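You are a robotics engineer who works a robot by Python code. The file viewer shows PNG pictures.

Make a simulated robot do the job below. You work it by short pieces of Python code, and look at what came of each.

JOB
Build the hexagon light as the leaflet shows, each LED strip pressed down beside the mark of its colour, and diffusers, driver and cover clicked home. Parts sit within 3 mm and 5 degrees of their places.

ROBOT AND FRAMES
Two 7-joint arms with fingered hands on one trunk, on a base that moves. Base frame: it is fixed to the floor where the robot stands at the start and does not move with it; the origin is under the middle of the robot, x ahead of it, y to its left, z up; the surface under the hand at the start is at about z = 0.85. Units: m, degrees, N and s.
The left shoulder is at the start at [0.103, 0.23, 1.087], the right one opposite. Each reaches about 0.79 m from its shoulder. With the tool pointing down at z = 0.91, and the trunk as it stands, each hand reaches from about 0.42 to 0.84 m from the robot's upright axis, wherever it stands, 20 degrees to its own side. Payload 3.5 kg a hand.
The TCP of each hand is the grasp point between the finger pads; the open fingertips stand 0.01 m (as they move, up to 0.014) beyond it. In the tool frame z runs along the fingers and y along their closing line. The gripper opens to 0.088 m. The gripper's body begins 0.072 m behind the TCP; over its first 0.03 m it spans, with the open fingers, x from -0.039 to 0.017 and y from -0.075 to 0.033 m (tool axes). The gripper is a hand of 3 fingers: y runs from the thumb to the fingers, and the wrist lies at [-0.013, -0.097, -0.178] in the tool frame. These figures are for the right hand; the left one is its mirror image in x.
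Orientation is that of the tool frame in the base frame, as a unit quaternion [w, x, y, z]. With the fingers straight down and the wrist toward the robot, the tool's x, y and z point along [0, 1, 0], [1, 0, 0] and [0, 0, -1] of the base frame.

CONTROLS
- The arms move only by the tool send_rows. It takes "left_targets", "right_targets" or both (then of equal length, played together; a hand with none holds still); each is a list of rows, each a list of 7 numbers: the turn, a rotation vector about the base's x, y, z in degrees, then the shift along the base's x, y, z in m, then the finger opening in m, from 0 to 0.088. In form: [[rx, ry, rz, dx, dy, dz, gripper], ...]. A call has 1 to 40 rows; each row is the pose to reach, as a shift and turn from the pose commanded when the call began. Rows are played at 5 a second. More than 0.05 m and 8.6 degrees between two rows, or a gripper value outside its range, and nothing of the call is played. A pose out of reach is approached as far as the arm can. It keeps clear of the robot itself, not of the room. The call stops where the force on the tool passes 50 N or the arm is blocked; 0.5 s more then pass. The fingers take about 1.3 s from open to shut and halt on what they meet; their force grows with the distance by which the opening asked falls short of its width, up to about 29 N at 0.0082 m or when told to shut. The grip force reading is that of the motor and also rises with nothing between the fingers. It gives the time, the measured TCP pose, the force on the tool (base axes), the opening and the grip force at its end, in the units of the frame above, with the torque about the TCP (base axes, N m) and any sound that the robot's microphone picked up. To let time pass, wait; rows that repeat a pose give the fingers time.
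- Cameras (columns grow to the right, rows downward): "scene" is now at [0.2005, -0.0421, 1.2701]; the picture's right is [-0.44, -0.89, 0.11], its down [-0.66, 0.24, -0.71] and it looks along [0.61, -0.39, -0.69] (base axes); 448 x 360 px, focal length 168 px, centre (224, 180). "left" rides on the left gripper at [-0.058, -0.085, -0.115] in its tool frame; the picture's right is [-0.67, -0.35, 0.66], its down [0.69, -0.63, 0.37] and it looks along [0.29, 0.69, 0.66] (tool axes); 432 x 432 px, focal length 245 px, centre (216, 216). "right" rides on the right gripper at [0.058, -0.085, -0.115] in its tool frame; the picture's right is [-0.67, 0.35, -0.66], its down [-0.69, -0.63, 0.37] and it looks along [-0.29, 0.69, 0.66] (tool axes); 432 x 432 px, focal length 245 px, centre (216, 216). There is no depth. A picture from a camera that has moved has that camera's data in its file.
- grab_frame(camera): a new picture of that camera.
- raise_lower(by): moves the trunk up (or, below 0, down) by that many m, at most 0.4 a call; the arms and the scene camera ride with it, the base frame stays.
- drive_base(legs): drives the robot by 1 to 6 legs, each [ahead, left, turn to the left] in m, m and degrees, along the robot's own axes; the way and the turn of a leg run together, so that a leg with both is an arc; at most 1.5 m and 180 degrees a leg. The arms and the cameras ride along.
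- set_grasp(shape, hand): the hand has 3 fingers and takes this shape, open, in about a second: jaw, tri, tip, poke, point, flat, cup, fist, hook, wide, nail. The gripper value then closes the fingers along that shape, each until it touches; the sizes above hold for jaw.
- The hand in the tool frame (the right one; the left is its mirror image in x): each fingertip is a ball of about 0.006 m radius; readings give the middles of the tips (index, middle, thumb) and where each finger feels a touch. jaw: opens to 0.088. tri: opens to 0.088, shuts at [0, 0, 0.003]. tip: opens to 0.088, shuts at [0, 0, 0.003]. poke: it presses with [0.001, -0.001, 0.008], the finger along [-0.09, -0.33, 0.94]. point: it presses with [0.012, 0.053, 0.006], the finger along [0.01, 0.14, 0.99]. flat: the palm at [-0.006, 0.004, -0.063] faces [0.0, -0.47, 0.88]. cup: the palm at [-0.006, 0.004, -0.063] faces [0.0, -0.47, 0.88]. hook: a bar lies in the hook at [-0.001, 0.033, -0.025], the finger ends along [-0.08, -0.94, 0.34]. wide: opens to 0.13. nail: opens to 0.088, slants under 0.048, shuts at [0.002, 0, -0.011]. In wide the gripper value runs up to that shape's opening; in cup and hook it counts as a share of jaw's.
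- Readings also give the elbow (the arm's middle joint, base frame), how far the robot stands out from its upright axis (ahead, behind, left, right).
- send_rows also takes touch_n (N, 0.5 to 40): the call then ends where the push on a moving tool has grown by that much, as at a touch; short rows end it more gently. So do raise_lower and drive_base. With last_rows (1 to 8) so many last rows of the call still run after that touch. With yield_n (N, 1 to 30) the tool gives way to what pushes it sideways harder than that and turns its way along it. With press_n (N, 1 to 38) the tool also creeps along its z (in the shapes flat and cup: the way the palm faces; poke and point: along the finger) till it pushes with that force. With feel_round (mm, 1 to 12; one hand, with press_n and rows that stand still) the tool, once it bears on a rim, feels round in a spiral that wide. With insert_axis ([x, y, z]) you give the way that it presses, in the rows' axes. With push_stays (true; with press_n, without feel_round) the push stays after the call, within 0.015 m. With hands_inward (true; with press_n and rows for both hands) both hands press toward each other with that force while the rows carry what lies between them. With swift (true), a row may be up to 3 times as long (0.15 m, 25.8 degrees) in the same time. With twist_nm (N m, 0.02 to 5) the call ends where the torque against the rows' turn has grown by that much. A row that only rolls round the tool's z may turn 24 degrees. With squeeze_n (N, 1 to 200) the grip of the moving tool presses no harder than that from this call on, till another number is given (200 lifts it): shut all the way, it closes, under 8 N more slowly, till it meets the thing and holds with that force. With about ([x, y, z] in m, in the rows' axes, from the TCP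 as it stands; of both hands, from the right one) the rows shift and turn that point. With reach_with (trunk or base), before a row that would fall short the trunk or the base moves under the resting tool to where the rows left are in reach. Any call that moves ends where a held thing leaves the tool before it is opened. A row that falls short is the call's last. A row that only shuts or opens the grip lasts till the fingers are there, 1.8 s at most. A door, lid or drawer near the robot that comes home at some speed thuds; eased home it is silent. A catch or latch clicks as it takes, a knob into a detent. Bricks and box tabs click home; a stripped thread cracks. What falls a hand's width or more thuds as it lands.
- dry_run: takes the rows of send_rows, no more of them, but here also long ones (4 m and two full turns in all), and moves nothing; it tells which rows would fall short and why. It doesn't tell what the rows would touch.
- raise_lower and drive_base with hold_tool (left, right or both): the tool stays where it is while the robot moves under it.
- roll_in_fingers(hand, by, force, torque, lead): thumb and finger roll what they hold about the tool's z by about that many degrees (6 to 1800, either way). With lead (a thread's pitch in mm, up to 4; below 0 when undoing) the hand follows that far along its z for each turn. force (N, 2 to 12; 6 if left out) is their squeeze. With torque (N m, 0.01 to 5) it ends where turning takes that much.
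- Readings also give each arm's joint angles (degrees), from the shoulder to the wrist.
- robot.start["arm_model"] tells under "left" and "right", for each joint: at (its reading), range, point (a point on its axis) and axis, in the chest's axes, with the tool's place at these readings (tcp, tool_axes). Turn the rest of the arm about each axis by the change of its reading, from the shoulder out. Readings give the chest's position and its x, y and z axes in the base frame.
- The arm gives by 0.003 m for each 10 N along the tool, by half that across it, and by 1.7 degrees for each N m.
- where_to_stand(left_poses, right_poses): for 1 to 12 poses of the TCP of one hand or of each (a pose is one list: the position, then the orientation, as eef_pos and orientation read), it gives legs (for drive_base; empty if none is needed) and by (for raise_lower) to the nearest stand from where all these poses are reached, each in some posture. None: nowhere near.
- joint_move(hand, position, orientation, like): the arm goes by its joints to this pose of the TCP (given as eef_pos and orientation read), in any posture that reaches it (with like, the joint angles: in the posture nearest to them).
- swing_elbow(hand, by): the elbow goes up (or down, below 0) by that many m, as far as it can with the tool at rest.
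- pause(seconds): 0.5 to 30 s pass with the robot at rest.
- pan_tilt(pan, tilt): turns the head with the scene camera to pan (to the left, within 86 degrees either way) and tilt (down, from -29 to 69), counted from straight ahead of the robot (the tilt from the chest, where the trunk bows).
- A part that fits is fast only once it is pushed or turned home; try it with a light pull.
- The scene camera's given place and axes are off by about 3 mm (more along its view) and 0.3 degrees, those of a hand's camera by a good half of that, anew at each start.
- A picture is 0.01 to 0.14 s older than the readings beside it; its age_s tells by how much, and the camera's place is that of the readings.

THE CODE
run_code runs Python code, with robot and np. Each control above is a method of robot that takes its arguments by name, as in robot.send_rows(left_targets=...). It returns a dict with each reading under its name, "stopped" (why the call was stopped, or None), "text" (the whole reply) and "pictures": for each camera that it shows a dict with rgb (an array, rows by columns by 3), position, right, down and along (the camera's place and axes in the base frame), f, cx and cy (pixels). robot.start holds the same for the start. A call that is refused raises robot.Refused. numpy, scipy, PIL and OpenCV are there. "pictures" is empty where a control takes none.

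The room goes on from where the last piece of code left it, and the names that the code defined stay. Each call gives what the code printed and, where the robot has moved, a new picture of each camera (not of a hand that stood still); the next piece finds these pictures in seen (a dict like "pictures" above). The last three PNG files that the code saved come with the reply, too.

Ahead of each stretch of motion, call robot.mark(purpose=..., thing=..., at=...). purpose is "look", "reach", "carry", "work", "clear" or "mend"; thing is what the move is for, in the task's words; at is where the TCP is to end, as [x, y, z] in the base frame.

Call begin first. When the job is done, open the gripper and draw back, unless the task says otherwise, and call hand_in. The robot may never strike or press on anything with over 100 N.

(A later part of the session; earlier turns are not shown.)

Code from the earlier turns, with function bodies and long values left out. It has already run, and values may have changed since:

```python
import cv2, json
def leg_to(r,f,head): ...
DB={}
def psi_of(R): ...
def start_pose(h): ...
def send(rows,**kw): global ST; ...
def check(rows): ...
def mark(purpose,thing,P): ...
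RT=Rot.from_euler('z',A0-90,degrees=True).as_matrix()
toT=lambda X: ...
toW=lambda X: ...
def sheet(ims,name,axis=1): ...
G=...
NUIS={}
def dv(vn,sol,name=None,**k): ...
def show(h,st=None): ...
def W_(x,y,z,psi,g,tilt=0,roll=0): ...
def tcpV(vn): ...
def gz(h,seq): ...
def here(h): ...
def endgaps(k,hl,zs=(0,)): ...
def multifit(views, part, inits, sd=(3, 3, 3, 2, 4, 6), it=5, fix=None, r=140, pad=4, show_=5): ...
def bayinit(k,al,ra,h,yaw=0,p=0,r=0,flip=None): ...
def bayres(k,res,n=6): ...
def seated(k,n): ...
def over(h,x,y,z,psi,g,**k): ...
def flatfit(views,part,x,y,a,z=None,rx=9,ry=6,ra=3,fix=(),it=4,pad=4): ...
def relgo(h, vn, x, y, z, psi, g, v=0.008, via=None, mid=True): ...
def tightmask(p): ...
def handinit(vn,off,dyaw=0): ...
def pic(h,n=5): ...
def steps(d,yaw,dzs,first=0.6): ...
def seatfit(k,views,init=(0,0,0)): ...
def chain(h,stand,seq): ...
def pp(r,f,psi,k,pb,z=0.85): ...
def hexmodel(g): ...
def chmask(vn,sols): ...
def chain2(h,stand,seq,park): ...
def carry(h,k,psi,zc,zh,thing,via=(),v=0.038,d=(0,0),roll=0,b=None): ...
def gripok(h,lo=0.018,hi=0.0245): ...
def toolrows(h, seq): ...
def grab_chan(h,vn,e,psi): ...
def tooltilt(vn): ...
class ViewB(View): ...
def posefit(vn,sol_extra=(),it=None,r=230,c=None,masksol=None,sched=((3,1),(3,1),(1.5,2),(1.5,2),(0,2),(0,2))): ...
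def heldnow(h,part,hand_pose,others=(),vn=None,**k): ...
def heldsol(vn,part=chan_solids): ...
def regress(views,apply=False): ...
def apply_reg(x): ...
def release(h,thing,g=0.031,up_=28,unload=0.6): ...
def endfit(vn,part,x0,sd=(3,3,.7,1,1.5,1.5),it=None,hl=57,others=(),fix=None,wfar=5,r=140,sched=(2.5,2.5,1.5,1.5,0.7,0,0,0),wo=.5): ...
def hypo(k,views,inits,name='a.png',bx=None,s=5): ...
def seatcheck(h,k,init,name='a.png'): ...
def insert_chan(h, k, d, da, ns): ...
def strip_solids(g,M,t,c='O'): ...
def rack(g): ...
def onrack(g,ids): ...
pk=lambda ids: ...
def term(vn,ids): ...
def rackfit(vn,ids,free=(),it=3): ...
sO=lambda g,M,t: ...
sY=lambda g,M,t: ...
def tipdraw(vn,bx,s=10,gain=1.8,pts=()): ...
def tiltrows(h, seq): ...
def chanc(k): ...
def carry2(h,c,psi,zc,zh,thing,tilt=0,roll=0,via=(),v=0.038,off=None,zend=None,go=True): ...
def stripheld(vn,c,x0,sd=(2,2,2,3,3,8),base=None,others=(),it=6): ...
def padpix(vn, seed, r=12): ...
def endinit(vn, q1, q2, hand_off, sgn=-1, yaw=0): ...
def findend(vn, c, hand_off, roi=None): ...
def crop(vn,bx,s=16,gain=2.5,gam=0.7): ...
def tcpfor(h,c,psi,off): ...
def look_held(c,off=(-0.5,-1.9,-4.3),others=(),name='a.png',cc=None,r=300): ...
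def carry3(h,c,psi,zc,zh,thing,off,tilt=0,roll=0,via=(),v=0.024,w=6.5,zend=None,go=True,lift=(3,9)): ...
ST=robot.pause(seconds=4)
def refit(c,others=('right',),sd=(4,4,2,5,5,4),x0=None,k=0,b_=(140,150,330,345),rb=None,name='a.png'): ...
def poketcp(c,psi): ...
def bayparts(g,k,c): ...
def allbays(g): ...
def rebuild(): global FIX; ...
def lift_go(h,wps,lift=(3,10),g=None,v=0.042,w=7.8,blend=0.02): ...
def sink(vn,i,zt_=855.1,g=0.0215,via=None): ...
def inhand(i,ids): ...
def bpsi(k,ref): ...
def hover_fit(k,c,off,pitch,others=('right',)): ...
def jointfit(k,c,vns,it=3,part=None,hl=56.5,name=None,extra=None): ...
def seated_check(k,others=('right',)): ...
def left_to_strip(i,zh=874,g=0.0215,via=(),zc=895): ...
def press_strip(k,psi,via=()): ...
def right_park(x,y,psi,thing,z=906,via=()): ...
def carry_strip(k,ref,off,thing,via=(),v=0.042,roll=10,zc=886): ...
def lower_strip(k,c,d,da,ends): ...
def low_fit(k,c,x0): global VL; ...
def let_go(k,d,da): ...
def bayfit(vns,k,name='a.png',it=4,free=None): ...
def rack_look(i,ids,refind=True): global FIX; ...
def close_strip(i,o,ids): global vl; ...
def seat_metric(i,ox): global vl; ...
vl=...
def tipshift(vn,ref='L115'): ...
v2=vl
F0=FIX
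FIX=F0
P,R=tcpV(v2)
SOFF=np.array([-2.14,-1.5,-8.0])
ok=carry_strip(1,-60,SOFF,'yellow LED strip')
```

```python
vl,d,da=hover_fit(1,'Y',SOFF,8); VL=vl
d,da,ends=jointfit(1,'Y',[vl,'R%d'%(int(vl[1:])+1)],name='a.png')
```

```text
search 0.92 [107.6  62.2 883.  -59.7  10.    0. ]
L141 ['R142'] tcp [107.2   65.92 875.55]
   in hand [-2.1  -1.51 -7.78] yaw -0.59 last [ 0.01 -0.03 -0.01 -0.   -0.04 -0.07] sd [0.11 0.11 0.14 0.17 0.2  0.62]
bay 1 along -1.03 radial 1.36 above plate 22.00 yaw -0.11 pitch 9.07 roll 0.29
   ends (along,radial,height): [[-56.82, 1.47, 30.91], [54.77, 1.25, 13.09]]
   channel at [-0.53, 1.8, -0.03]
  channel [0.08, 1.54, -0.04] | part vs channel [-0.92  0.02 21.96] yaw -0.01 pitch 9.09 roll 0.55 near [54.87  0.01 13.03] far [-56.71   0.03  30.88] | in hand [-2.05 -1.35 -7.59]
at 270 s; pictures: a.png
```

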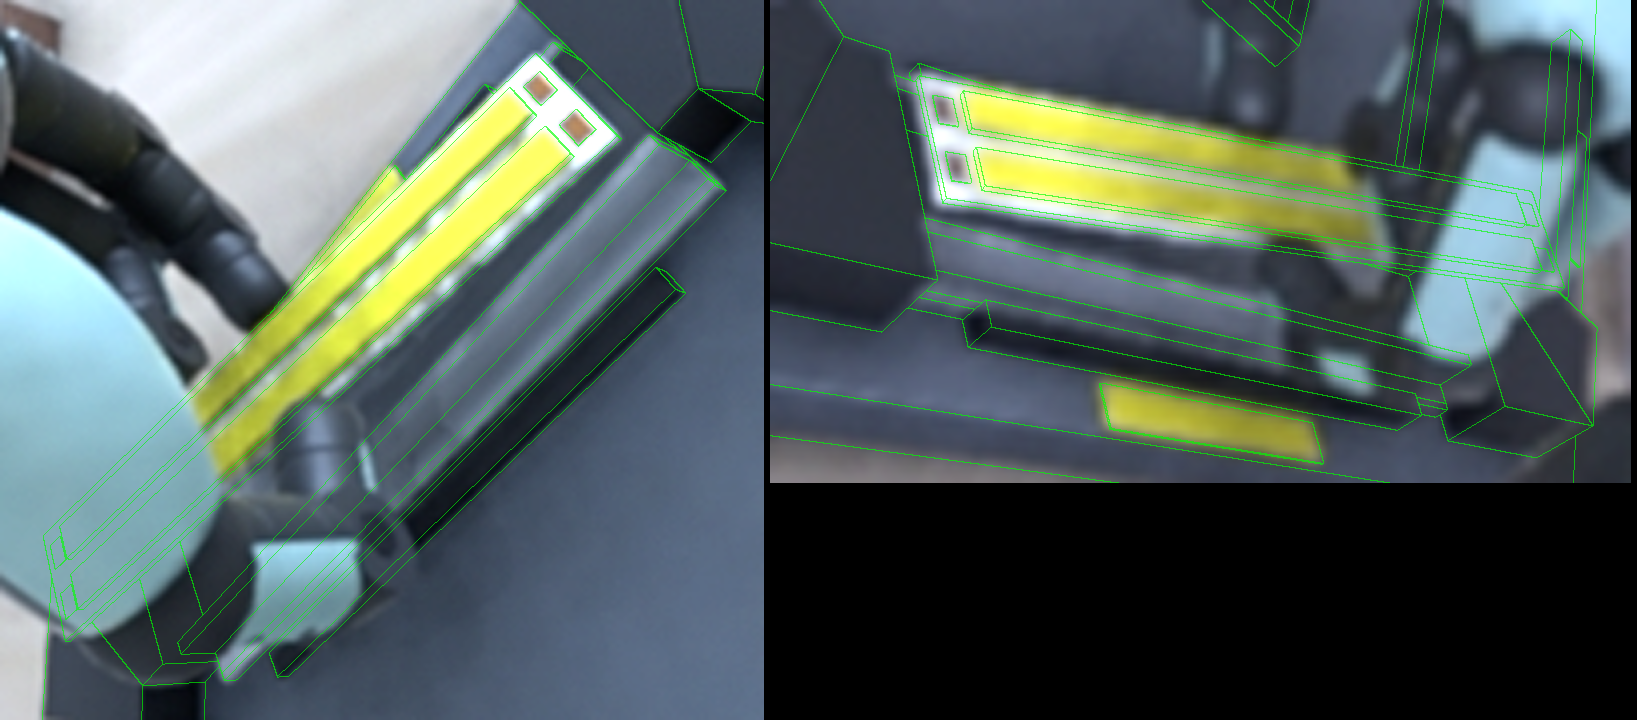

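```python
x0=lower_strip(1,'Y',d,da,ends); d,da,ends=low_fit(1,'Y',x0)
```

```text
shift 1.65 -0.02 -6.52 yaw 0.01
left cam [108.9  66.  868.7] rd [109.   65.  868.5] psi -59.53 zax [-5.26  8.59] w 0.0149 ff 0.9 F [-0.2  0.6  0.9] Tq [-0.02 -0.02  0.03] q [92, 11, -57, 66, 76, -76, 29] stop None t 271.0
    {'left_touch': [[-0.0032, 0.0076, -0.0078], None, [-0.0014, -0.0107, -0.0109]]}
L143 ['R144'] tcp [109.1   64.92 869.66]
   in hand [-2.04 -1.56 -7.94] yaw -1.37 last [ 0.    0.   -0.    0.    0.01  0.01] sd [0.11 0.11 0.14 0.17 0.2  0.58]
bay 1 along 0.78 radial 2.53 above plate 16.28 yaw -0.62 pitch 8.51 roll 0.57
   ends (along,radial,height): [[-55.09, 3.14, 24.64], [56.66, 1.92, 7.92]]
   channel at [0.08, 1.54, -0.04]
  channel [0.49, 1.35, 0.23] | part vs channel [ 0.29  1.26 16.16] yaw -0.81 pitch 8.54 roll 0.76 near [56.16  0.47  7.76] far [-55.58   2.05  24.55] | in hand [-2.04 -1.5  -7.88]
at 271 s; pictures: scene, left, a.png
```

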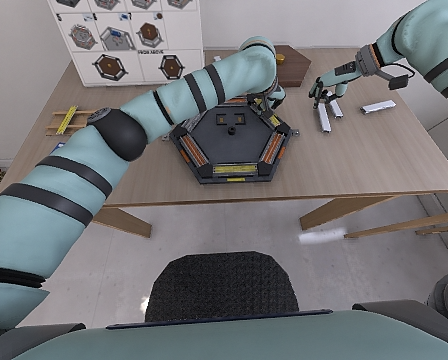

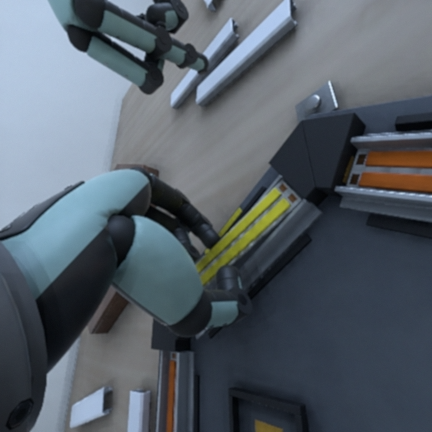

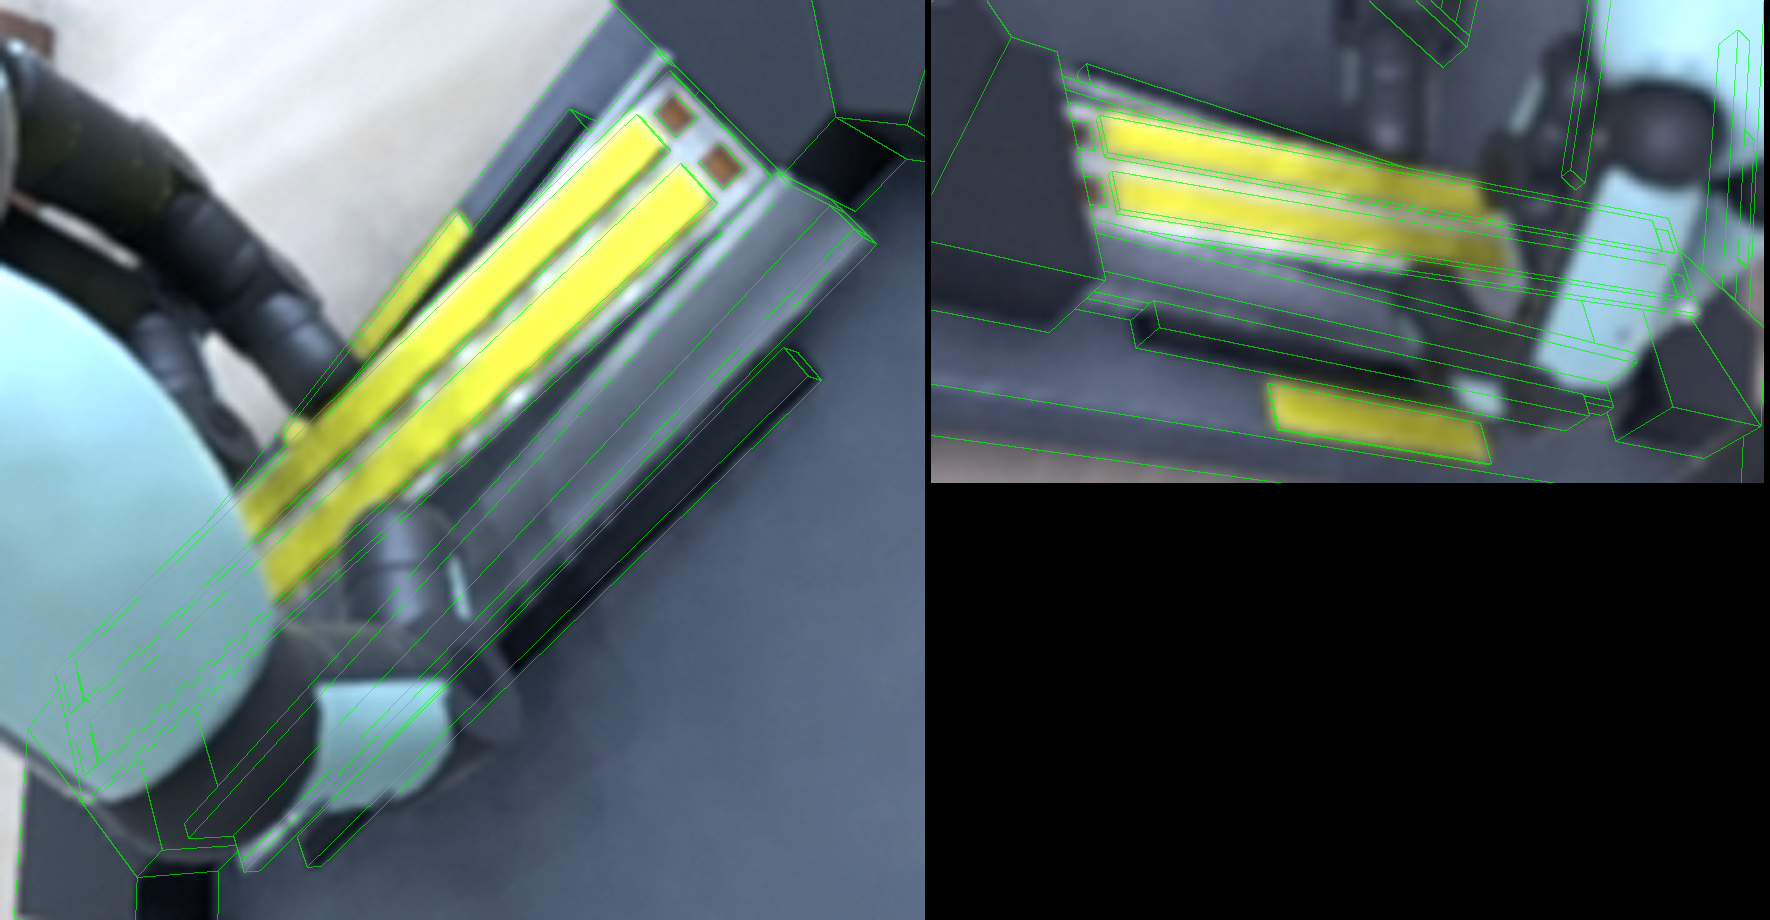

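```python
let_go(1,d*0.8,da)
```

```text
left cam [108.1  64.6 869.1] rd [107.9  65.  869.7] psi -58.99 zax [-5.29  8.57] w 0.0206 ff 0.1 F [ 0.9 -0.5  0.5] Tq [ 0.01  0.01 -0.02] q [92, 11, -57, 66, 76, -77, 30] stop None t 272.7
b1x=0.56(0.19) b1y=1.49(0.05) b1a=0.16(0.06) t1x=-0.13(0.21) t1y=0.34(0.12) t1a=-0.17(0.12) t1z=0.78(0.12)
rms ['L145 5.5', 'L145 2.5', 'R146 4.1', 'R146 3.4'] last step 0.09
at 273 s; pictures: scene, left, a.png
```

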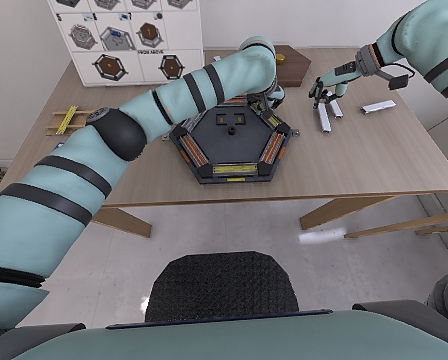

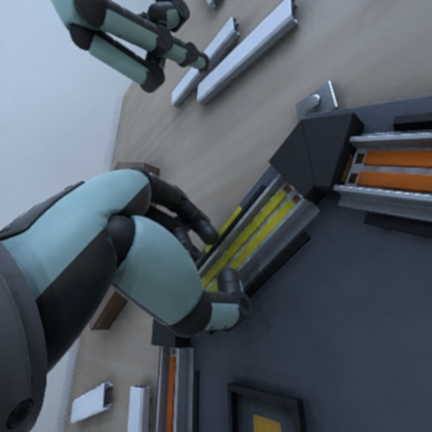

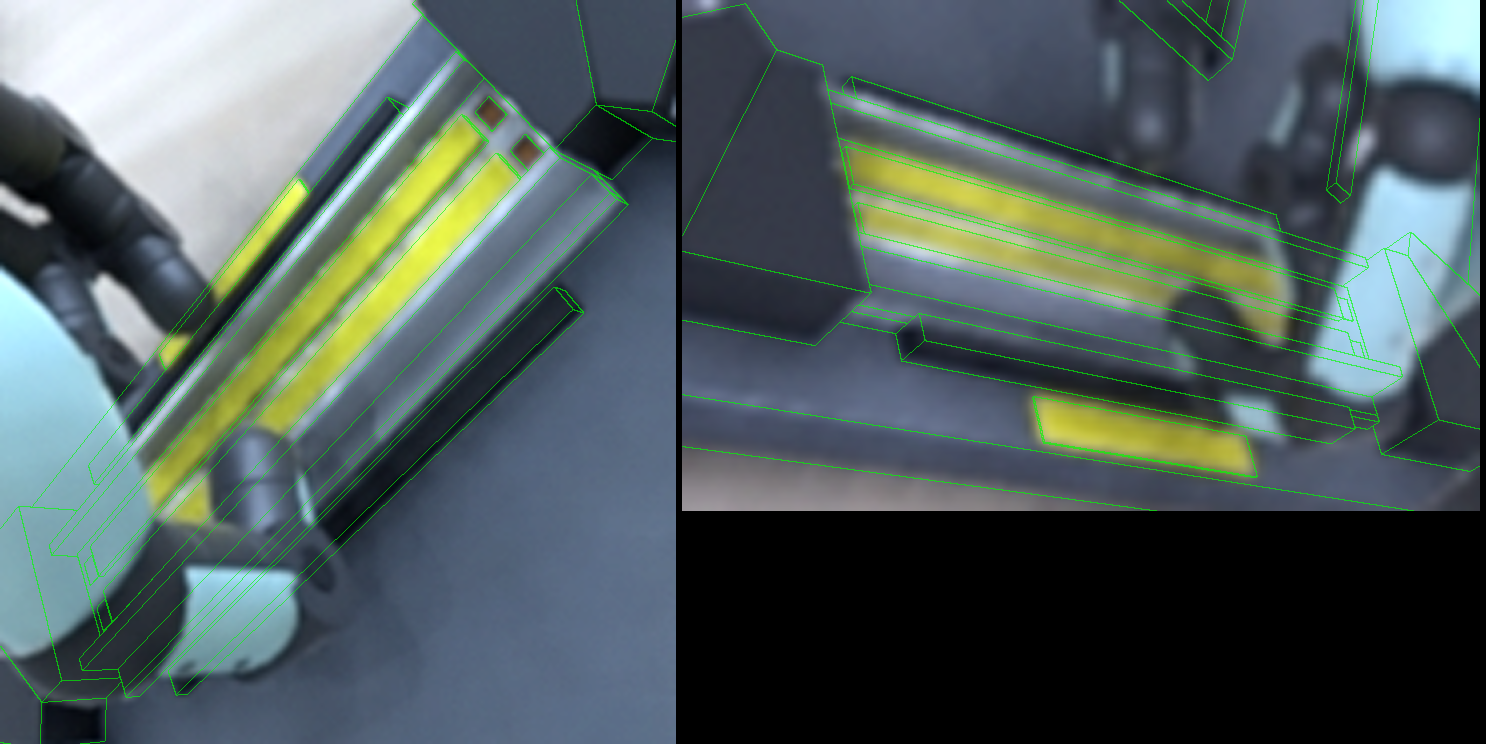

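```python
ok=left_to_strip(5,zh=872)
if ok: ok=press_strip(1,75)
print(ok)
```

```text
19 rows; left hand would fall short: row 19 (row 19: the arm is stretched; short by 0.012 m and 0.0 degrees; the last pose is in reach with the trunk moved by -0.05 m; with reach_with the robot looks for a place from which the rows are in reach)
False
at 273 s; pictures: scene
```

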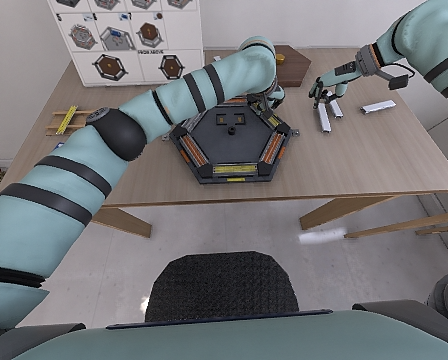

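```python
def st_test(stand,which):
    J={'s5>5':('left',pp(-.491,.069,-94,5,-120,z=.853),(.245,.05,.905,75)),
       'd1>4':('left',pp(-.34,-.098,-71,4,-60,z=.845),(.245,-.05,.905,75)),
       'd1>5':('left',pp(-.34,-.098,-71,5,-120,z=.845),(.245,-.05,.905,75)),
       'd1>3':('left',pp(-.34,-.098,-71,3,0,z=.845),(.245,-.05,.905,75)),
       'd4>2':('right',pp(.29,.05,83,2,60,z=.845),(-.25,0,.905,-60)),
       'd5>5':('right',pp(.338,.107,90,5,60,z=.845),(-.3,0,.905,-60)),
       'd5>1':('right',pp(.338,.107,90,1,120,z=.845),(-.3,0,.905,-60)),
       'd6>3':('right',[(.487,.092,.9,15),(.487,.092,.845,15),(.487,.092,.9,15),(.25,-.04,.9,10),(0,-.124,.9,0),(0,-.124,.86,0)],(-.3,0,.905,-60)),
       'd6>0':('right',pp(.487,.092,15,0,0,z=.845),(-.3,0,.905,-60)),
       'd2>0L':('left',pp(-.036,.19,4,0,0,z=.845),(.245,.05,.905,75)),
       'd2>0R':('right',pp(-.036,.19,4,0,0,z=.845),(-.3,0,.905,-60)),
       'd3>1L':('left',pp(-.017,.327,-71,1,-60,z=.845),(.3,.05,.905,75)),
       'drv':('left',[(-.475,-.06,.9,-103),(-.475,-.06,.85,-103),(-.475,-.06,.92,-103),(-.25,0,.93,-50),(0,.05,.92,0),(0,.05,.87,0)],(.3,.05,.905,75)),
       'cov':('right',[(.19,.31,.93,20),(.19,.31,.88,20),(.19,.31,.95,20),(0,0,.95,20),(0,0,.9,20)],(-.3,0,.905,-60)),
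       'pr5':('right',[(.107,.062,.9,75),(.107,.062,.87,75),(0,.06,.9,75),(-.107,.062,.9,75),(-.107,.062,.87,75)],(-.34,-.098,.88,-71)),
       }
    print(stand)
    for w in which: print('   ',w,chain2(J[w][0],stand,J[w][1],J[w][2]))
for s in [(-.0465,-.527,0,-.05),(-.08,-.51,0),(-.07,-.49,0)]:
    st_test(s,['s5>5','pr5','d1>4','d4>2','d5>5','d6>3','d2>0L','d2>0R','drv'])
```

```text
(-0.0465, -0.527, 0, -0.05)
    s5>5 row 1, 2, 3 |the arm is stretched|0.006|0.0|another posture of the arm reaches the last pose
    pr5 ok
    d1>4 ok
    d4>2 ok
    d5>5 row 1, 2, 3 |the arm is stretched|0.008|1.0|the last pose is in reach with the trunk moved by -0.05 m
    d6>3 ok
    d2>0L ok
    d2>0R ok
    drv row 1, 2, 3, 4 |joint 5 at its end|0.047|4.0|another posture of the arm reaches the last pose
(-0.08, -0.51, 0)
    s5>5 ok
    pr5 ok
    d1>4 ok
    d4>2 ok
    d5>5 row 1, 2, 3 |the arm is stretched|0.004|0.0|the last pose is in reach with the trunk moved by -0.1 m
    d6>3 row 5, 6 |joint 4 at its end|0.14|5.0|the last pose is in reach with the trunk moved by 0.05 m
    d2>0L ok
    d2>0R ok
    drv row 3 |joint 5 at its end|0.01|0.0|another posture of the arm reaches the last pose
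(-0.07, -0.49, 0)
    s5>5 ok
    pr5 ok
    d1>4 ok
    d4>2 ok
    d5>5 ok
    d6>3 row 5, 6 |joint 1, 2, 4 at its end|0.057|2.0|the last pose is in reach with the trunk moved by 0.05 m
    d2>0L ok
    d2>0R ok
    drv row 3 |joint 5 at its end|0.017|0.0|another posture of the arm reaches the last pose
at 273 s; pictures: scene
```

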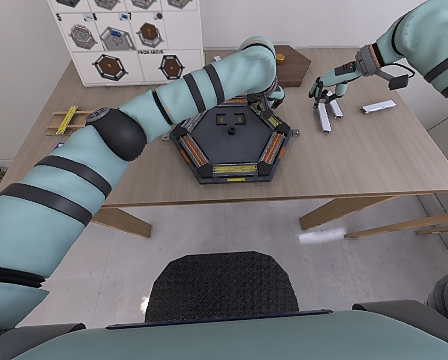

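```python
for s in [(-.085,-.495,0),(-.07,-.50,0),(-.075,-.49,4)]:
    st_test(s,['s5>5','d1>4','d1>3','d4>2','d5>5','d5>1','d6>3','d6>0','d2>0L','drv'])
for s in [(-.05,-.38,0),(-.08,-.38,10),(-.05,-.36,15),(-.1,-.38,0)]:
    st_test(s,['d3>1L','d2>0L','drv','cov'])
```

```text
(-0.085, -0.495, 0)
    s5>5 ok
    d1>4 ok
    d1>3 row 4 |joint 4 at its end|0.233|48.0|another posture of the arm reaches the last pose
    d4>2 ok
    d5>5 ok
    d5>1 ok
    d6>3 row 5, 6 |joint 1, 2, 4 at its end|0.043|2.0|the last pose is in reach with the trunk moved by 0.05 m
    d6>0 ok
    d2>0L ok
    drv row 3 |joint 5 at its end|0.008|0.0|another posture of the arm reaches the last pose
(-0.07, -0.5, 0)
    s5>5 ok
    d1>4 ok
    d1>3 row 4 |joint 4 at its end|0.225|46.0|another posture of the arm reaches the last pose
    d4>2 ok
    d5>5 ok
    d5>1 ok
    d6>3 row 5, 6 |joint 4 at its end|0.17|6.0|the last pose is in reach with the trunk moved by 0.05 m
    d6>0 ok
    d2>0L ok
    drv row 3 |joint 5 at its end|0.017|0.0|another posture of the arm reaches the last pose
(-0.075, -0.49, 4)
    s5>5 ok
    d1>4 ok
    d1>3 ok
    d4>2 ok
    d5>5 ok
    d5>1 ok
    d6>3 row 5, 6 |joint 1, 4 at its end|0.154|6.0|the last pose is in reach with the trunk moved by 0.05 m
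    d6>0 ok
    d2>0L ok
    drv row 3 |joint 5 at its end|0.007|0.0|another posture of the arm reaches the last pose
(-0.05, -0.38, 0)
    d3>1L row 1, 2, 3 |the arm is stretched|0.019|2.0|another posture of the arm reaches the last pose
    d2>0L ok
    drv row 3, 5, 6 |joint 5 at its end|0.011|0.0|another posture of the arm reaches the last pose
    cov ok
(-0.08, -0.38, 10)
    d3>1L row 1, 2, 3, 4 |the arm is stretched|0.049|11.0|another posture of the arm reaches the last pose
    d2>0L ok
    drv row 3 |joint 5 at its end|0.011|0.0|another posture of the arm reaches the last pose
    cov row 4, 5 |joint 4 at its end|0.088|0.0|the last pose is in reach with the trunk moved by 0.1 m
(-0.05, -0.36, 15)
    d3>1L row 1, 2, 3, 4 |the arm is stretched|0.039|13.0|another posture of the arm reaches the last pose
    d2>0L ok
    drv row 3 |joint 5 at its end|0.024|0.0|another posture of the arm reaches the last pose
    cov row 4, 5 |joint 4 at its end|0.132|0.0|the last pose is in reach with the trunk moved by -0.15 m
(-0.1, -0.38, 0)
    d3>1L row 1, 2, 3 |the arm is stretched|0.035|4.0|another posture of the arm reaches the last pose
    d2>0L ok
    drv row 4, 5 |joint 3, 4 at its end|0.042|10.0|another posture of the arm reaches the last pose
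    cov row 4, 5 |joint 4 at its end|0.04|0.0|another posture of the arm reaches the last pose
at 273 s; pictures: scene
```

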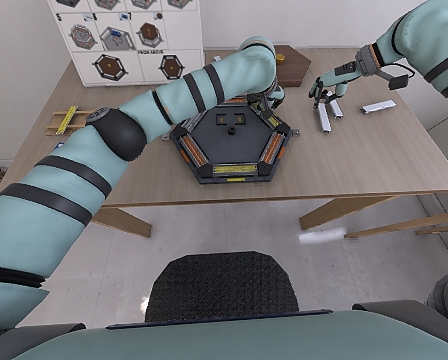

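```python
for s in [(-.08,-.51,0),(-.09,-.515,0),(-.085,-.495,0),(-.07,-.515,0)]:
    st_test(s,['s5>5','d5>5','d6>0','d6>3'])
    print('    d2>3L',chain2('left',s,pp(-.036,.19,4,3,0,z=.845),(.245,.05,.905,75)))
    print('    d1>3L',chain2('left',s,[(-.34,-.098,.9,-71),(-.34,-.098,.845,-71),(-.34,-.098,.9,-71),(-.17,-.06,.9,-35),(0,-.124,.9,0),(0,-.124,.86,0)],(.245,.05,.905,75)))
    print('    d2>3R',chain2('right',s,pp(-.036,.19,4,3,0,z=.845),(-.3,0,.905,-60)))
```

```text
(-0.08, -0.51, 0)
    s5>5 ok
    d5>5 row 1, 2, 3 |the arm is stretched|0.004|0.0|the last pose is in reach with the trunk moved by -0.1 m
    d6>0 ok
    d6>3 row 5, 6 |joint 4 at its end|0.14|5.0|the last pose is in reach with the trunk moved by 0.05 m
    d2>3L ok
    d1>3L ok
    d2>3R row 6 |joint 4, 7 at its end|0.02|0.0|the last pose is in reach with the trunk moved by 0.05 m
(-0.09, -0.515, 0)
    s5>5 ok
    d5>5 row 1, 2, 3 |the arm is stretched|0.015|2.0|the last pose is in reach with the trunk moved by -0.1 m
    d6>0 ok
    d6>3 row 5, 6 |joint 4 at its end|0.129|5.0|the last pose is in reach with the trunk moved by 0.05 m
    d2>3L ok
    d1>3L ok
    d2>3R row 4, 5, 6 |joint 4 at its end|0.01|0.0|the last pose is in reach with the trunk moved by 0.05 m
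(-0.085, -0.495, 0)
    s5>5 ok
    d5>5 ok
    d6>0 ok
    d6>3 row 5, 6 |joint 1, 2, 4 at its end|0.043|2.0|the last pose is in reach with the trunk moved by 0.05 m
    d2>3L ok
    d1>3L ok
    d2>3R row 4, 5, 6 |joint 4 at its end|0.028|0.0|the last pose is in reach with the trunk moved by 0.05 m
(-0.07, -0.515, 0)
    s5>5 ok
    d5>5 row 1, 2, 3 |the arm is stretched|0.005|0.0|the last pose is in reach with the trunk moved by -0.1 m
    d6>0 ok
    d6>3 row 5, 6 |joint 4 at its end|0.127|4.0|another posture of the arm reaches the last pose
    d2>3L ok
    d1>3L ok
    d2>3R ok
at 273 s; pictures: scene
```

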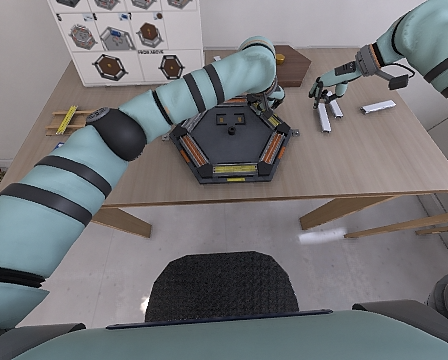

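```python
NEW=(-0.080,-0.495)
x_,y_,h_=ST['robot x, y, heading']; cur=toT(np.array([x_,y_,0]))[:2]; SH=np.array(NEW)*1000-cur; print(cur,SH)
P,a_=here('left'); R0=start_pose('left')[1]; g=0.0215; i=5
psi=G['s5a']-180; x1,y1=tcpfor('left',(G['s5x'],G['s5y']),psi,(-2.0,-1.35))
rows=lift_go('left',[(toW([P[0],P[1],895]),R0,g),W_(x1-SH[0]+10,y1-SH[1],893,psi,g),W_(x1-SH[0],y1-SH[1],880,psi,g)],g=g,w=8)
o=check(rows)
if 'every row' in o['text']:
    mark('reach','yellow LED strip',toW([x1,y1,855])); send(rows)
    press_strip(1,75)
```

```text
[ -46.4928 -527.1881] [-33.5072  32.1881]
18 rows; every row is in reach
left cam [-456.3   37.8  878.5] rd [-456.    38.   879.2] psi -93.49 zax [-0.11  0.05] w 0.0206 ff 0.1 F [0.4 0.3 0.3] Tq [ 0.   -0.03 -0.01] q [66, 67, -33, 56, 154, -124, -46] stop None t 277.3
5 rows; every row is in reach
right cam [110.7  62.8 881.9] rd [109.1  64.2 881.9] psi 75.25 zax [ 0.03 -0.25] w 0.0 ff 0.0 F [-0.4 -0.5  0.6] Tq [ 0.02  0.03 -0.01] q [76, 58, -50, 86, 125, -80, -14] stop None t 279.3
   off -1.0 -0.6 z 881.5
right cam [110.6  61.8 876.2] rd [109.6  62.3 876. ] psi 75.20 zax [-0.17 -0.1 ] w 0.0 ff 0.1 F [-0.8 -0.1  3.7] Tq [-0.    0.03 -0.02] q [76, 58, -50, 86, 124, -79, -15] stop stopped in row 6 (right hand): the force on the tool changed by as much as was asked; the commanded pose now lies on the row's line, as far along as the tool got t 280.9
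    {'right_touch': [[0.0046, 0.0036, 0.01], None, None], 'heard': 'snap', 'stopped in row 6 (right hand)': "the force on the tool changed by as much as was asked; the commanded pose now lies on the row's line, as far along as the tool got"}
at 281 s; pictures: scene, right, left
```

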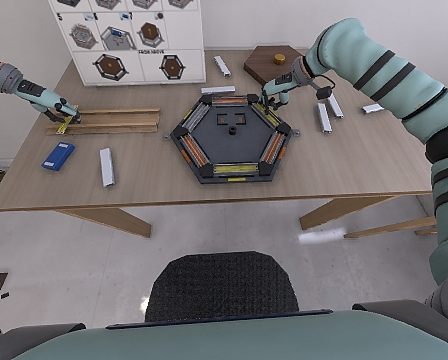

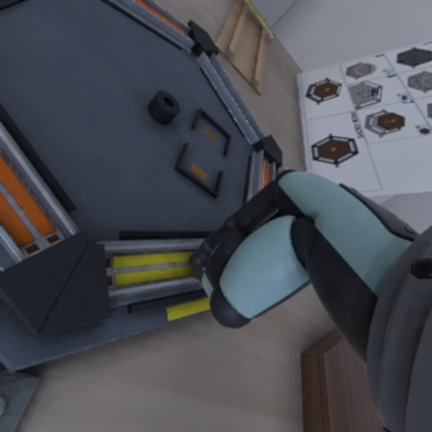

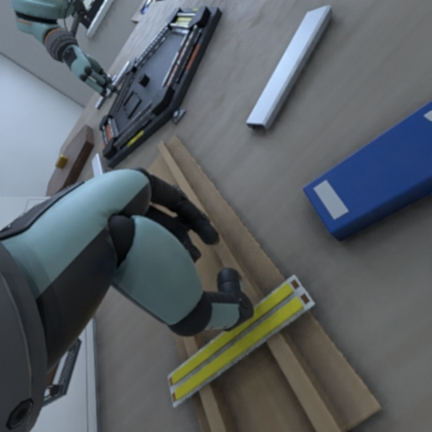

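```python
G['t1z']=0.1; rebuild()
vl,o=rack_look(5,(5,)); print([round(G['s5'+q],2) for q in 'xya'])
right_park(74,58,75,'yellow LED strip',z=906)
leg=leg_to(NEW[0],NEW[1],0.2); print(leg)
mark('reach','yellow LED strip',toW([x1,y1,855]))
ST=robot.drive_base(legs=[[leg[0],leg[1],0.0]]); print(ST['stopped'],ST['robot x, y, heading']); show('left'); show('right')
```

```text
fit [-491.     68.8    86.19] last [-0.   -0.01  0.  ] rms [6.8]
s5x=-491.46(0.18) s5y=68.81(0.13) s5a=86.15(0.04)
rms ['L148 6.8', 'L148 8.6'] last step 0.09
L148 [-0.51 -0.18 -1.71 -0.01 -0.01  0.15]
tcp [-457.43   37.58  879.93]
L148 strip in hand [ 29.   -35.9   15.65] yaw -0.27
[np.float64(-491.46), np.float64(68.81), np.float64(86.15)]
4 rows; every row is in reach
right cam [ 73.9  59.4 905.9] rd [ 75.3  59.  906.9] psi 75.25 zax [-0.15 -0.06] w 0.0 ff 0.0 F [ 0.1 -0.6 -0.5] Tq [-0.01  0.03 -0.02] q [81, 56, -51, 88, 124, -80, -8] stop None t 282.3
[0.03230489276965465, 0.03339465501478987, 0.0]
None [0.0423, 0.0426, -23.8]
left cam [-490.2   69.4  878.9] rd [-491.5   69.7  878.8] psi -93.62 zax [-0.05  0.11] w 0.0206 ff 0.0 F [-0.2 -0.8  0.1] Tq [ 0.04 -0.02  0.02] q [66, 68, -33, 56, 154, -124, -46] stop None t 283.8
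right cam [ 40.9  90.5 907.7] rd [ 40.1  91.5 905.6] psi 75.17 zax [-0.15 -0.06] w 0.0 ff 0.1 F [-0.2  0.4  0.1] Tq [ 0.02  0.03 -0.03] q [81, 56, -51, 88, 124, -80, -8] stop None t 283.8
at 284 s; pictures: scene, right, left
```

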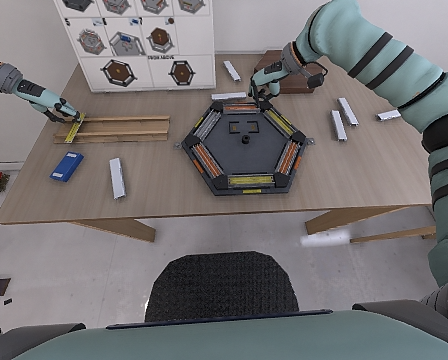

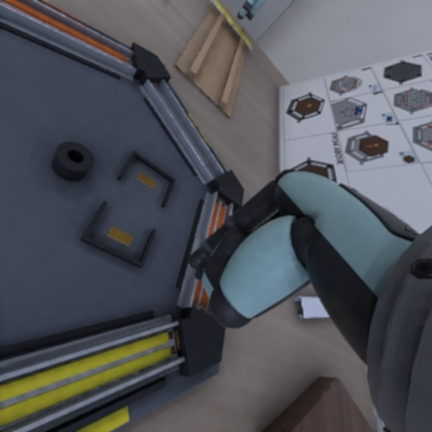

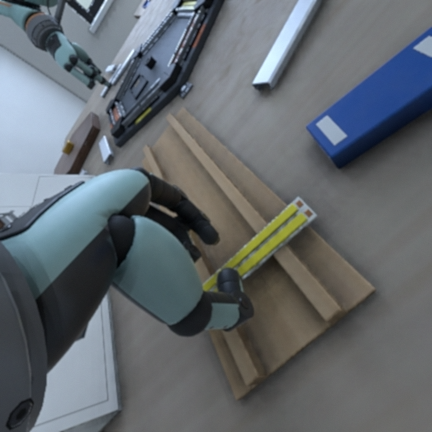

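```python
vl,o=rack_look(5,(5,))
psi=G['s5a']-180; x,y=tcpfor('left',(G['s5x'],G['s5y']),psi,(-2.0,-1.35))
rows=relgo('left',vl,x,y,864,psi,0.0215,v=0.01,mid=False); check(rows)
rows=relgo('left',vl,x,y,855.0,psi,0.0215,v=0.005,mid=False,via=863); check(rows)
dv(vl,rack(G)+onrack(G,[5]),s=4,gain=1.5,bx=(130,100,390,420)).save('a.png')
```

```text
fit [-489.33   68.88   86.2 ] last [ 0.01  0.02 -0.01] rms [6.6]
s5x=-490.31(0.18) s5y=68.59(0.15) s5a=86.24(0.09)
rms ['L149 6.7', 'L149 9.0'] last step 0.10
L149 [-0.94  0.16 -0.34 -0.1  -0.02 -0.03]
tcp [-490.34   70.28  879.63]
L149 strip in hand [-1.72  0.16 15.21] yaw -0.23
2 rows; every row is in reach
7 rows; every row is in reach
Traceback (most recent call last):
  File "code188", line 6, in <module>
    dv(vl,rack(G)+onrack(G,[5]),s=4,gain=1.5,bx=(130,100,390,420)).save('a.png')
    ^^^^^^^^^^^^^^^^^^^^^^^^^^^^^^^^^^^^^^^^^^^^^^^^^^^^^^^^^^^^^^^^^^^
AttributeError: 'numpy.ndarray' object has no attribute 'save'. Did you mean: 'ravel'?
at 284 s; pictures: scene
```

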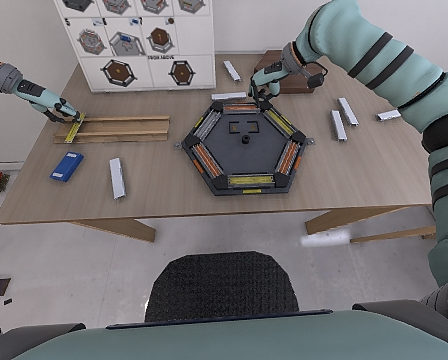

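```python
mark('reach','yellow LED strip',toW([x,y,855.7]))
send(relgo('left',vl,x,y,868,psi,0.0215,v=0.006,mid=False))
vl,o=rack_look(5,(5,))
```

```text
left cam [-488.3   70.4  867.6] rd [-488.7   70.1  866.4] psi -93.48 zax [0.01 0.21] w 0.0206 ff 0.1 F [0.6 0.8 1. ] Tq [-0.01 -0.05 -0.02] q [65, 67, -32, 56, 152, -123, -47] stop None t 284.5
fit [-489.39   68.86   86.27] last [-0.   -0.01  0.  ] rms [6.9]
s5x=-490.66(0.18) s5y=68.59(0.15) s5a=86.32(0.08)
rms ['L150 7.0', 'L150 9.2'] last step 0.24
L150 [-0.18 -0.88 -0.46 -0.02  0.09  0.05]
tcp [-488.22   69.62  868.15]
L150 strip in hand [-1.19 -2.37  3.74] yaw -0.14
at 284 s; pictures: scene, left
```

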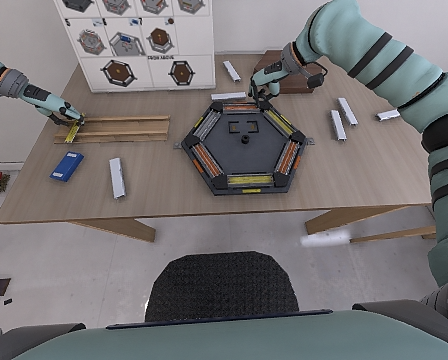

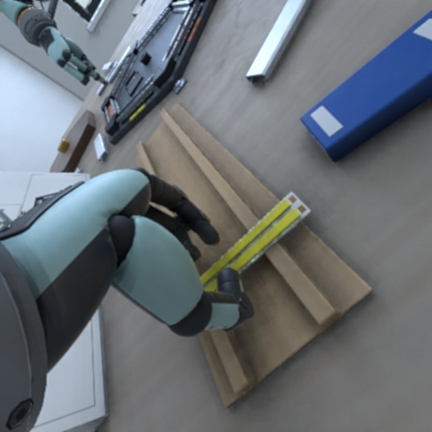

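```python
sink(vl,5,zt_=855.7,via=863); vl,o=rack_look(5,(5,),refind=False)
```

```text
left cam [-488.9   71.   855.8] rd [-490.1   72.4  856. ] psi -94.11 zax [0.05 0.09] w 0.0206 ff 0.0 F [ 0.8 -0.1  0.3] Tq [-0.01  0.01 -0.02] q [65, 65, -32, 54, 151, -123, -49] stop None t 285.6
k_a=-0.20(0.00)
rms ['L151 7.2', 'L151 9.5'] last step 0.00
L151 [-0.89  0.18 -0.87 -0.11  0.12  0.  ]
tcp [-489.66   71.48  856.65]
L151 strip in hand [-2.94 -0.81 -7.77] yaw 0.39
at 286 s; pictures: scene, left
```

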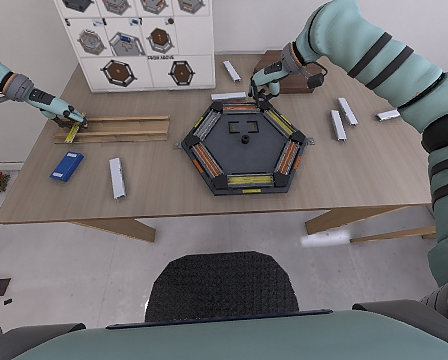

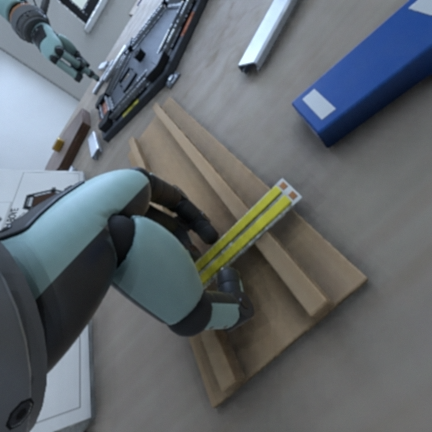

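```python
q,m=close_strip(5,o,(5,))
```

```text
left cam [-489.6   71.2  853.2] rd [-490.3   69.9  853.5] psi -93.98 zax [-0.01  0.01] w 0.0158 ff 1.6 F [ 0.2 -0.2 -1. ] Tq [ 0.04  0.02 -0.01] q [64, 65, -32, 55, 151, -122, -49] stop None t 286.7
    {'left_touch': [[-0.0021, 0.0092, -0.0129], None, [-0.0007, -0.0105, -0.0127]]}
[[-0.0022, 0.0134, -0.0105], [0.0067, -0.0034, -0.0405], [-0.0016, -0.0157, -0.0116]]
   in hand [-2.31 -0.56 -9.87] yaw -0.53 last [-0.01 -0.02  0.01 -0.06 -0.07 -0.07] sd [0.22 0.1  0.25 0.43 0.53 0.73]
  seat metric 5.37 (good 3.6 to 4.3) roll 2.9
at 287 s; pictures: scene, left
```

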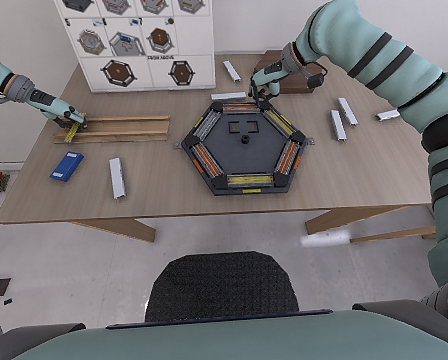

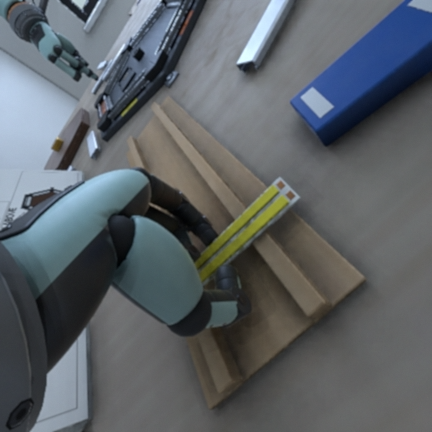

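```python
vl,o=rack_look(5,(5,),refind=False); print(ST['left_touch'])
for j in range(3):
    s_=robot.grab_frame(camera='left'); print(s_.get('left_touch'))
sheet([dv('L139',[],s=8,gain=1.8,bx=(180,210,280,320)),dv(vl,[],s=8,gain=1.8,bx=(180,210,280,320))],'a.png')
```

```text
k_a=-0.20(0.00)
rms ['L153 7.9', 'L153 9.7'] last step 0.00
L153 [-0.67 -0.9  -0.6  -0.03  0.06  0.07]
tcp [-489.34   70.8   854.22]
L153 strip in hand [ -2.29  -1.17 -10.19] yaw 0.35
[[-0.0021, 0.0092, -0.0129], None, [-0.0007, -0.0105, -0.0127]]
None
None
None
at 287 s; pictures: a.png
```

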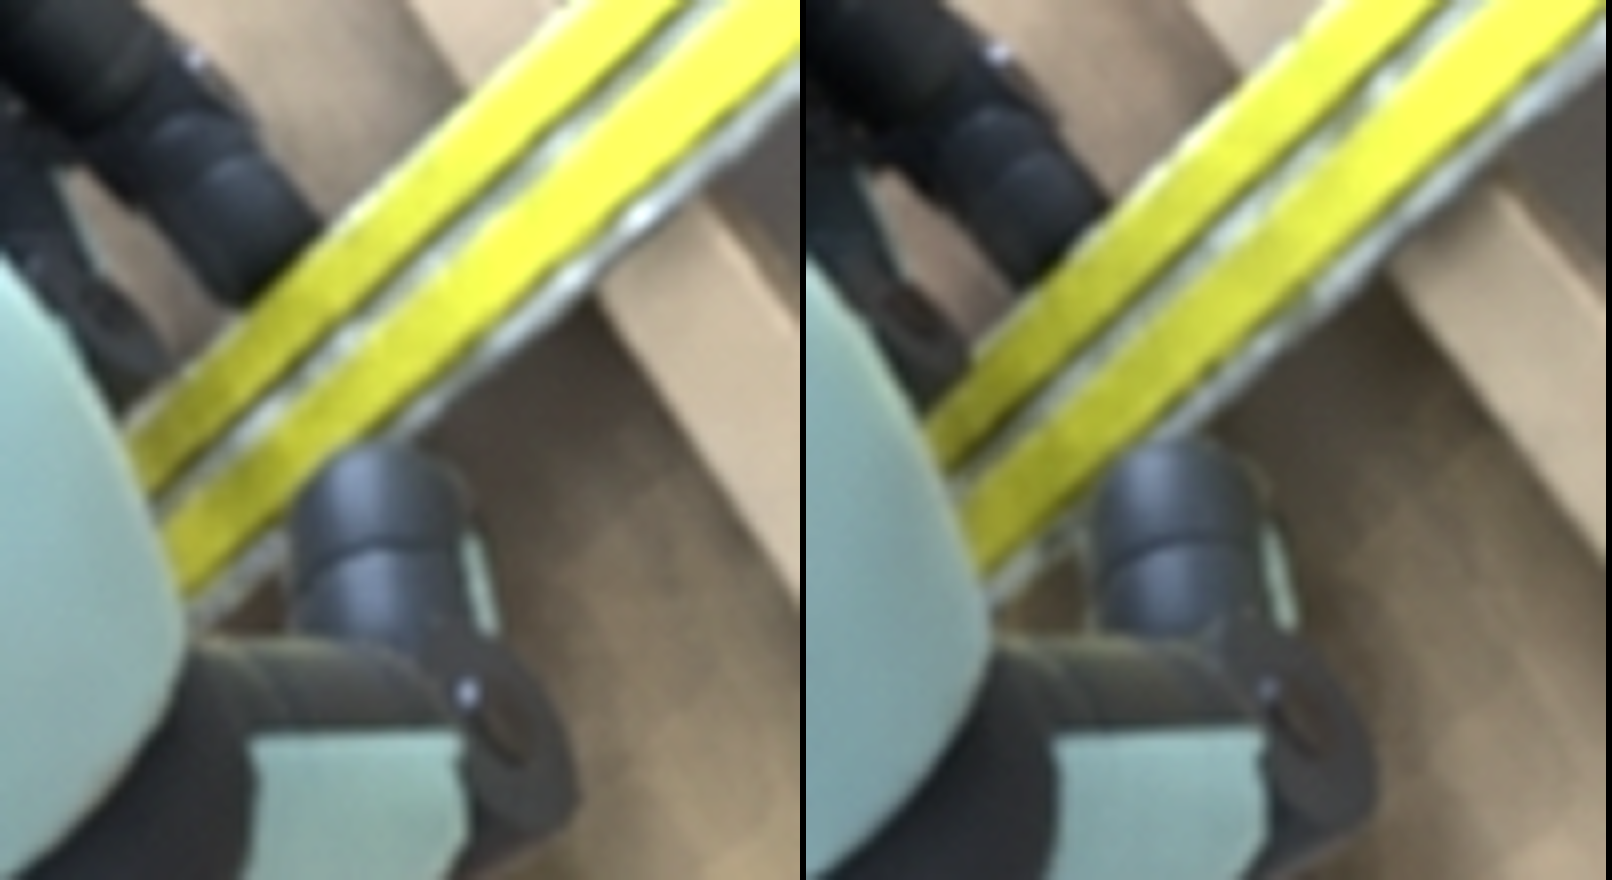

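```python
print(DB['L139'].keys())
names=[n for n in DB if n[0]=='L' and n[1:].isdigit() and int(n[1:])>=70]
for n in names:
    p=DB[n]; P,R=tcpV(n); print(n,P.round(1),round(psi_of(RT@R)),p.get('w'),p.get('tips'))
```

```text
dict_keys(['position', 'right', 'down', 'along', 'f', 'cx', 'cy', 'age_s', 'rgb', 'cam', 'st', 'hmask'])
L70 [-155.1  127.   849.2] -87 None None
L71 [-154.9  127.   849.1] -87 None None
L72 [-69.1 127.9 885. ] -38 None None
L75 [-76.  128.4 871.5] -43 None None
L76 [-76.7 127.8 870. ] -43 None None
L77 [-76.9 128.  869.9] -43 None None
L78 [-49.2 126.4 874.7] 0 None None
L80 [-53.6 126.4 866.9] -4 None None
L82 [-53.6 126.9 867.5] -4 None None
L84 [  8.4 127.  868. ] 0 None None
L86 [  7.3 126.3 867.8] 0 None None
L88 [  7.1 125.8 867.9] 0 None None
L93 [-288.5   71.3  872.4] -75 None None
L94 [-311.1   68.9  861.1] -74 None None
L95 [-305.1   68.6  854.2] -74 None None
L96 [-305.8   68.   855.7] -74 None None
L97 [-304.8   68.7  868. ] -74 None None
L98 [-109.9  -59.9  876.2] -60 None None
L99 [-110.1  -60.   876.3] -60 None None
L101 [-108.6  -59.5  868.7] -60 None None
L103 [-109.9  -60.5  869.4] -59 None None
L106 [-461.2   73.8  877.4] -89 None None
L107 [-450.1   71.9  861. ] -90 None None
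L108 [-451.4   72.6  859.3] -90 None None
L110 [-449.5   71.5  858.6] -90 None None
L111 [-432.5   72.1  858.5] -91 None None
L112 [-450.6   72.8  861.2] -91 None None
L113 [-433.    73.6  861.6] -91 None None
L114 [-435.7   77.2  855.5] -92 None None
L115 [-435.6   77.3  855.8] -92 None None
L116 [108.7 -62.7 878.1] -120 None None
L117 [108.9 -62.8 878. ] -120 None None
L119 [109.3 -61.5 869.3] -120 None None
L121 [110.  -62.3 869.4] -120 None None
L124 [-261.6   71.3  873.8] -84 None None
L125 [-258.7   71.7  856. ] -85 None None
L126 [-258.    71.8  854.9] -85 None None
L127 [  -4.6 -125.5  878.4] 0 None None
L128 [  -4.5 -125.5  878.5] 0 None None
L130 [  -3.8 -124.2  869.4] 1 None None
L132 [  -4.1 -124.8  868.6] 1 None None
L135 [-379.1   74.8  875.6] -91 None None
L136 [-379.9   71.6  855.1] -91 None None
L137 [-377.4   71.4  853.7] -91 None None
L138 [-380.6   71.3  857.5] -91 None None
L139 [-379.6   71.   856.1] -91 None None
L140 [107.2  65.9 875.5] -60 None None
L141 [107.4  65.7 875.7] -60 None None
L143 [109.1  64.9 869.6] -59 None None
L145 [107.3  64.  870.3] -59 None None
L148 [-457.4   37.6  879.9] -94 None None
L149 [-490.4   70.3  879.6] -94 None None
L150 [-488.2   69.6  868.2] -94 None None
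L151 [-489.7   71.5  856.7] -94 None None
L152 [-490.1   70.5  853.6] -94 None None
L153 [-489.3   70.8  854.2] -94 None None
at 287 s; pictures: none, as the robot has not moved
```

```python
mark('mend','yellow LED strip',toW([-490,70.5,855.3]))
send(toolrows('left',[(0,0,0.0,0.0195),(0,0,0.8,0.0195)])); vl,o=rack_look(5,(5,),refind=False)
```

```text
left cam [-488.1   69.6  854.5] rd [-488.9   71.   855. ] psi -94.02 zax [0.06 0.06] w 0.0191 ff 0.2 F [ 0.6 -0.6  0.1] Tq [-0.01 -0.01  0.02] q [64, 66, -32, 55, 151, -122, -49] stop None t 287.6
k_a=-0.20(0.00)
rms ['L154 8.4', 'L154 9.8'] last step 0.00
L154 [-1.17 -0.19 -0.22 -0.11  0.13  0.06]
tcp [-488.08   70.17  855.23]
L154 strip in hand [-1.74 -2.49 -9.18] yaw 0.35
at 288 s; pictures: scene, left
```

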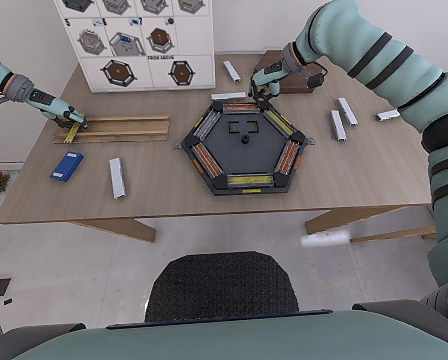

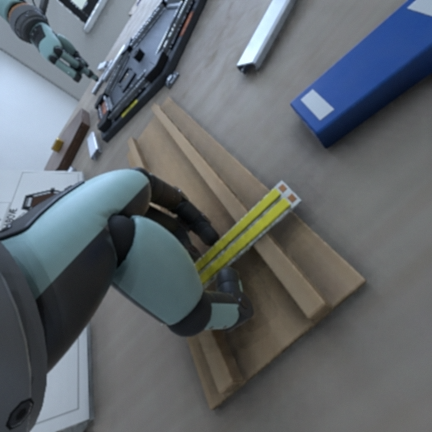

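```python
mark('reach','yellow LED strip',toW([-489,70.2,855.3]))
q,m=close_strip(5,o,(5,))
```

```text
left cam [-488.2   70.   854.6] rd [-489.    71.4  855.1] psi -93.99 zax [0.07 0.04] w 0.0152 ff 1.8 F [-0.1  0.2  0.7] Tq [0.   0.   0.01] q [64, 65, -32, 55, 151, -122, -49] stop None t 288.4
    {'left_mean force': [0.12, -0.03, -0.01], 'left_touch': [[-0.0022, 0.0086, -0.0106], None, [-0.0014, -0.0108, -0.0109]], 'right_mean force': [-0.15, -0.08, -0.18]}
[[-0.0023, 0.0129, -0.0103], [0.0067, -0.0034, -0.0405], [-0.0029, -0.0154, -0.0119]]
   in hand [-1.97 -2.   -9.1 ] yaw -0.27 last [-0.02 -0.    0.03 -0.01 -0.02 -0.08] sd [0.23 0.11 0.27 0.43 0.54 0.69]
  seat metric 3.77 (good 3.6 to 4.3) roll 0.2
at 288 s; pictures: scene, left
```

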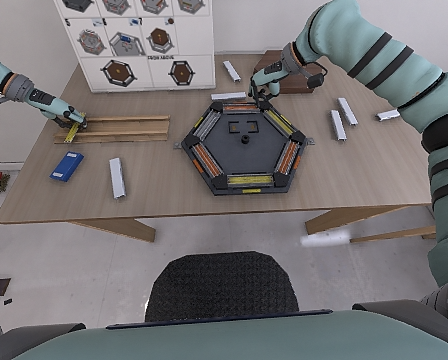

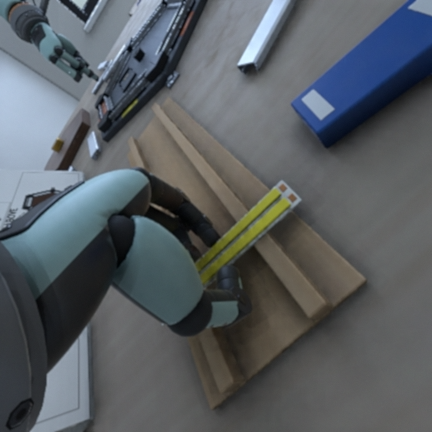

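```python
ONR=[]; SOFF=np.array([-2.0,-1.5,-8.6])
ok=carry_strip(5,-120,SOFF,'yellow LED strip'); print(ok)
```

```text
15 rows; every row is in reach
left cam [-279.3   66.2  888.1] rd [-280.7   65.3  886.3] psi -108.28 zax [2.25 4.63] w 0.0072 ff 0.1 F [-0.5  0.6 -0.4] Tq [ 0.02 -0.01  0.02] q [70, 54, -35, 81, 142, -110, -37] stop stopped in row 11 (left hand): the held thing left the tool; the commanded pose is now the measured one t 290.9
    {'stopped in row 11 (left hand)': 'the held thing left the tool; the commanded pose is now the measured one'}
[[-0.0034, 0.0073, -0.01], [0.007, -0.0024, -0.0398], [-0.0018, -0.011, -0.0111]]
False
at 291 s; pictures: scene, left
```

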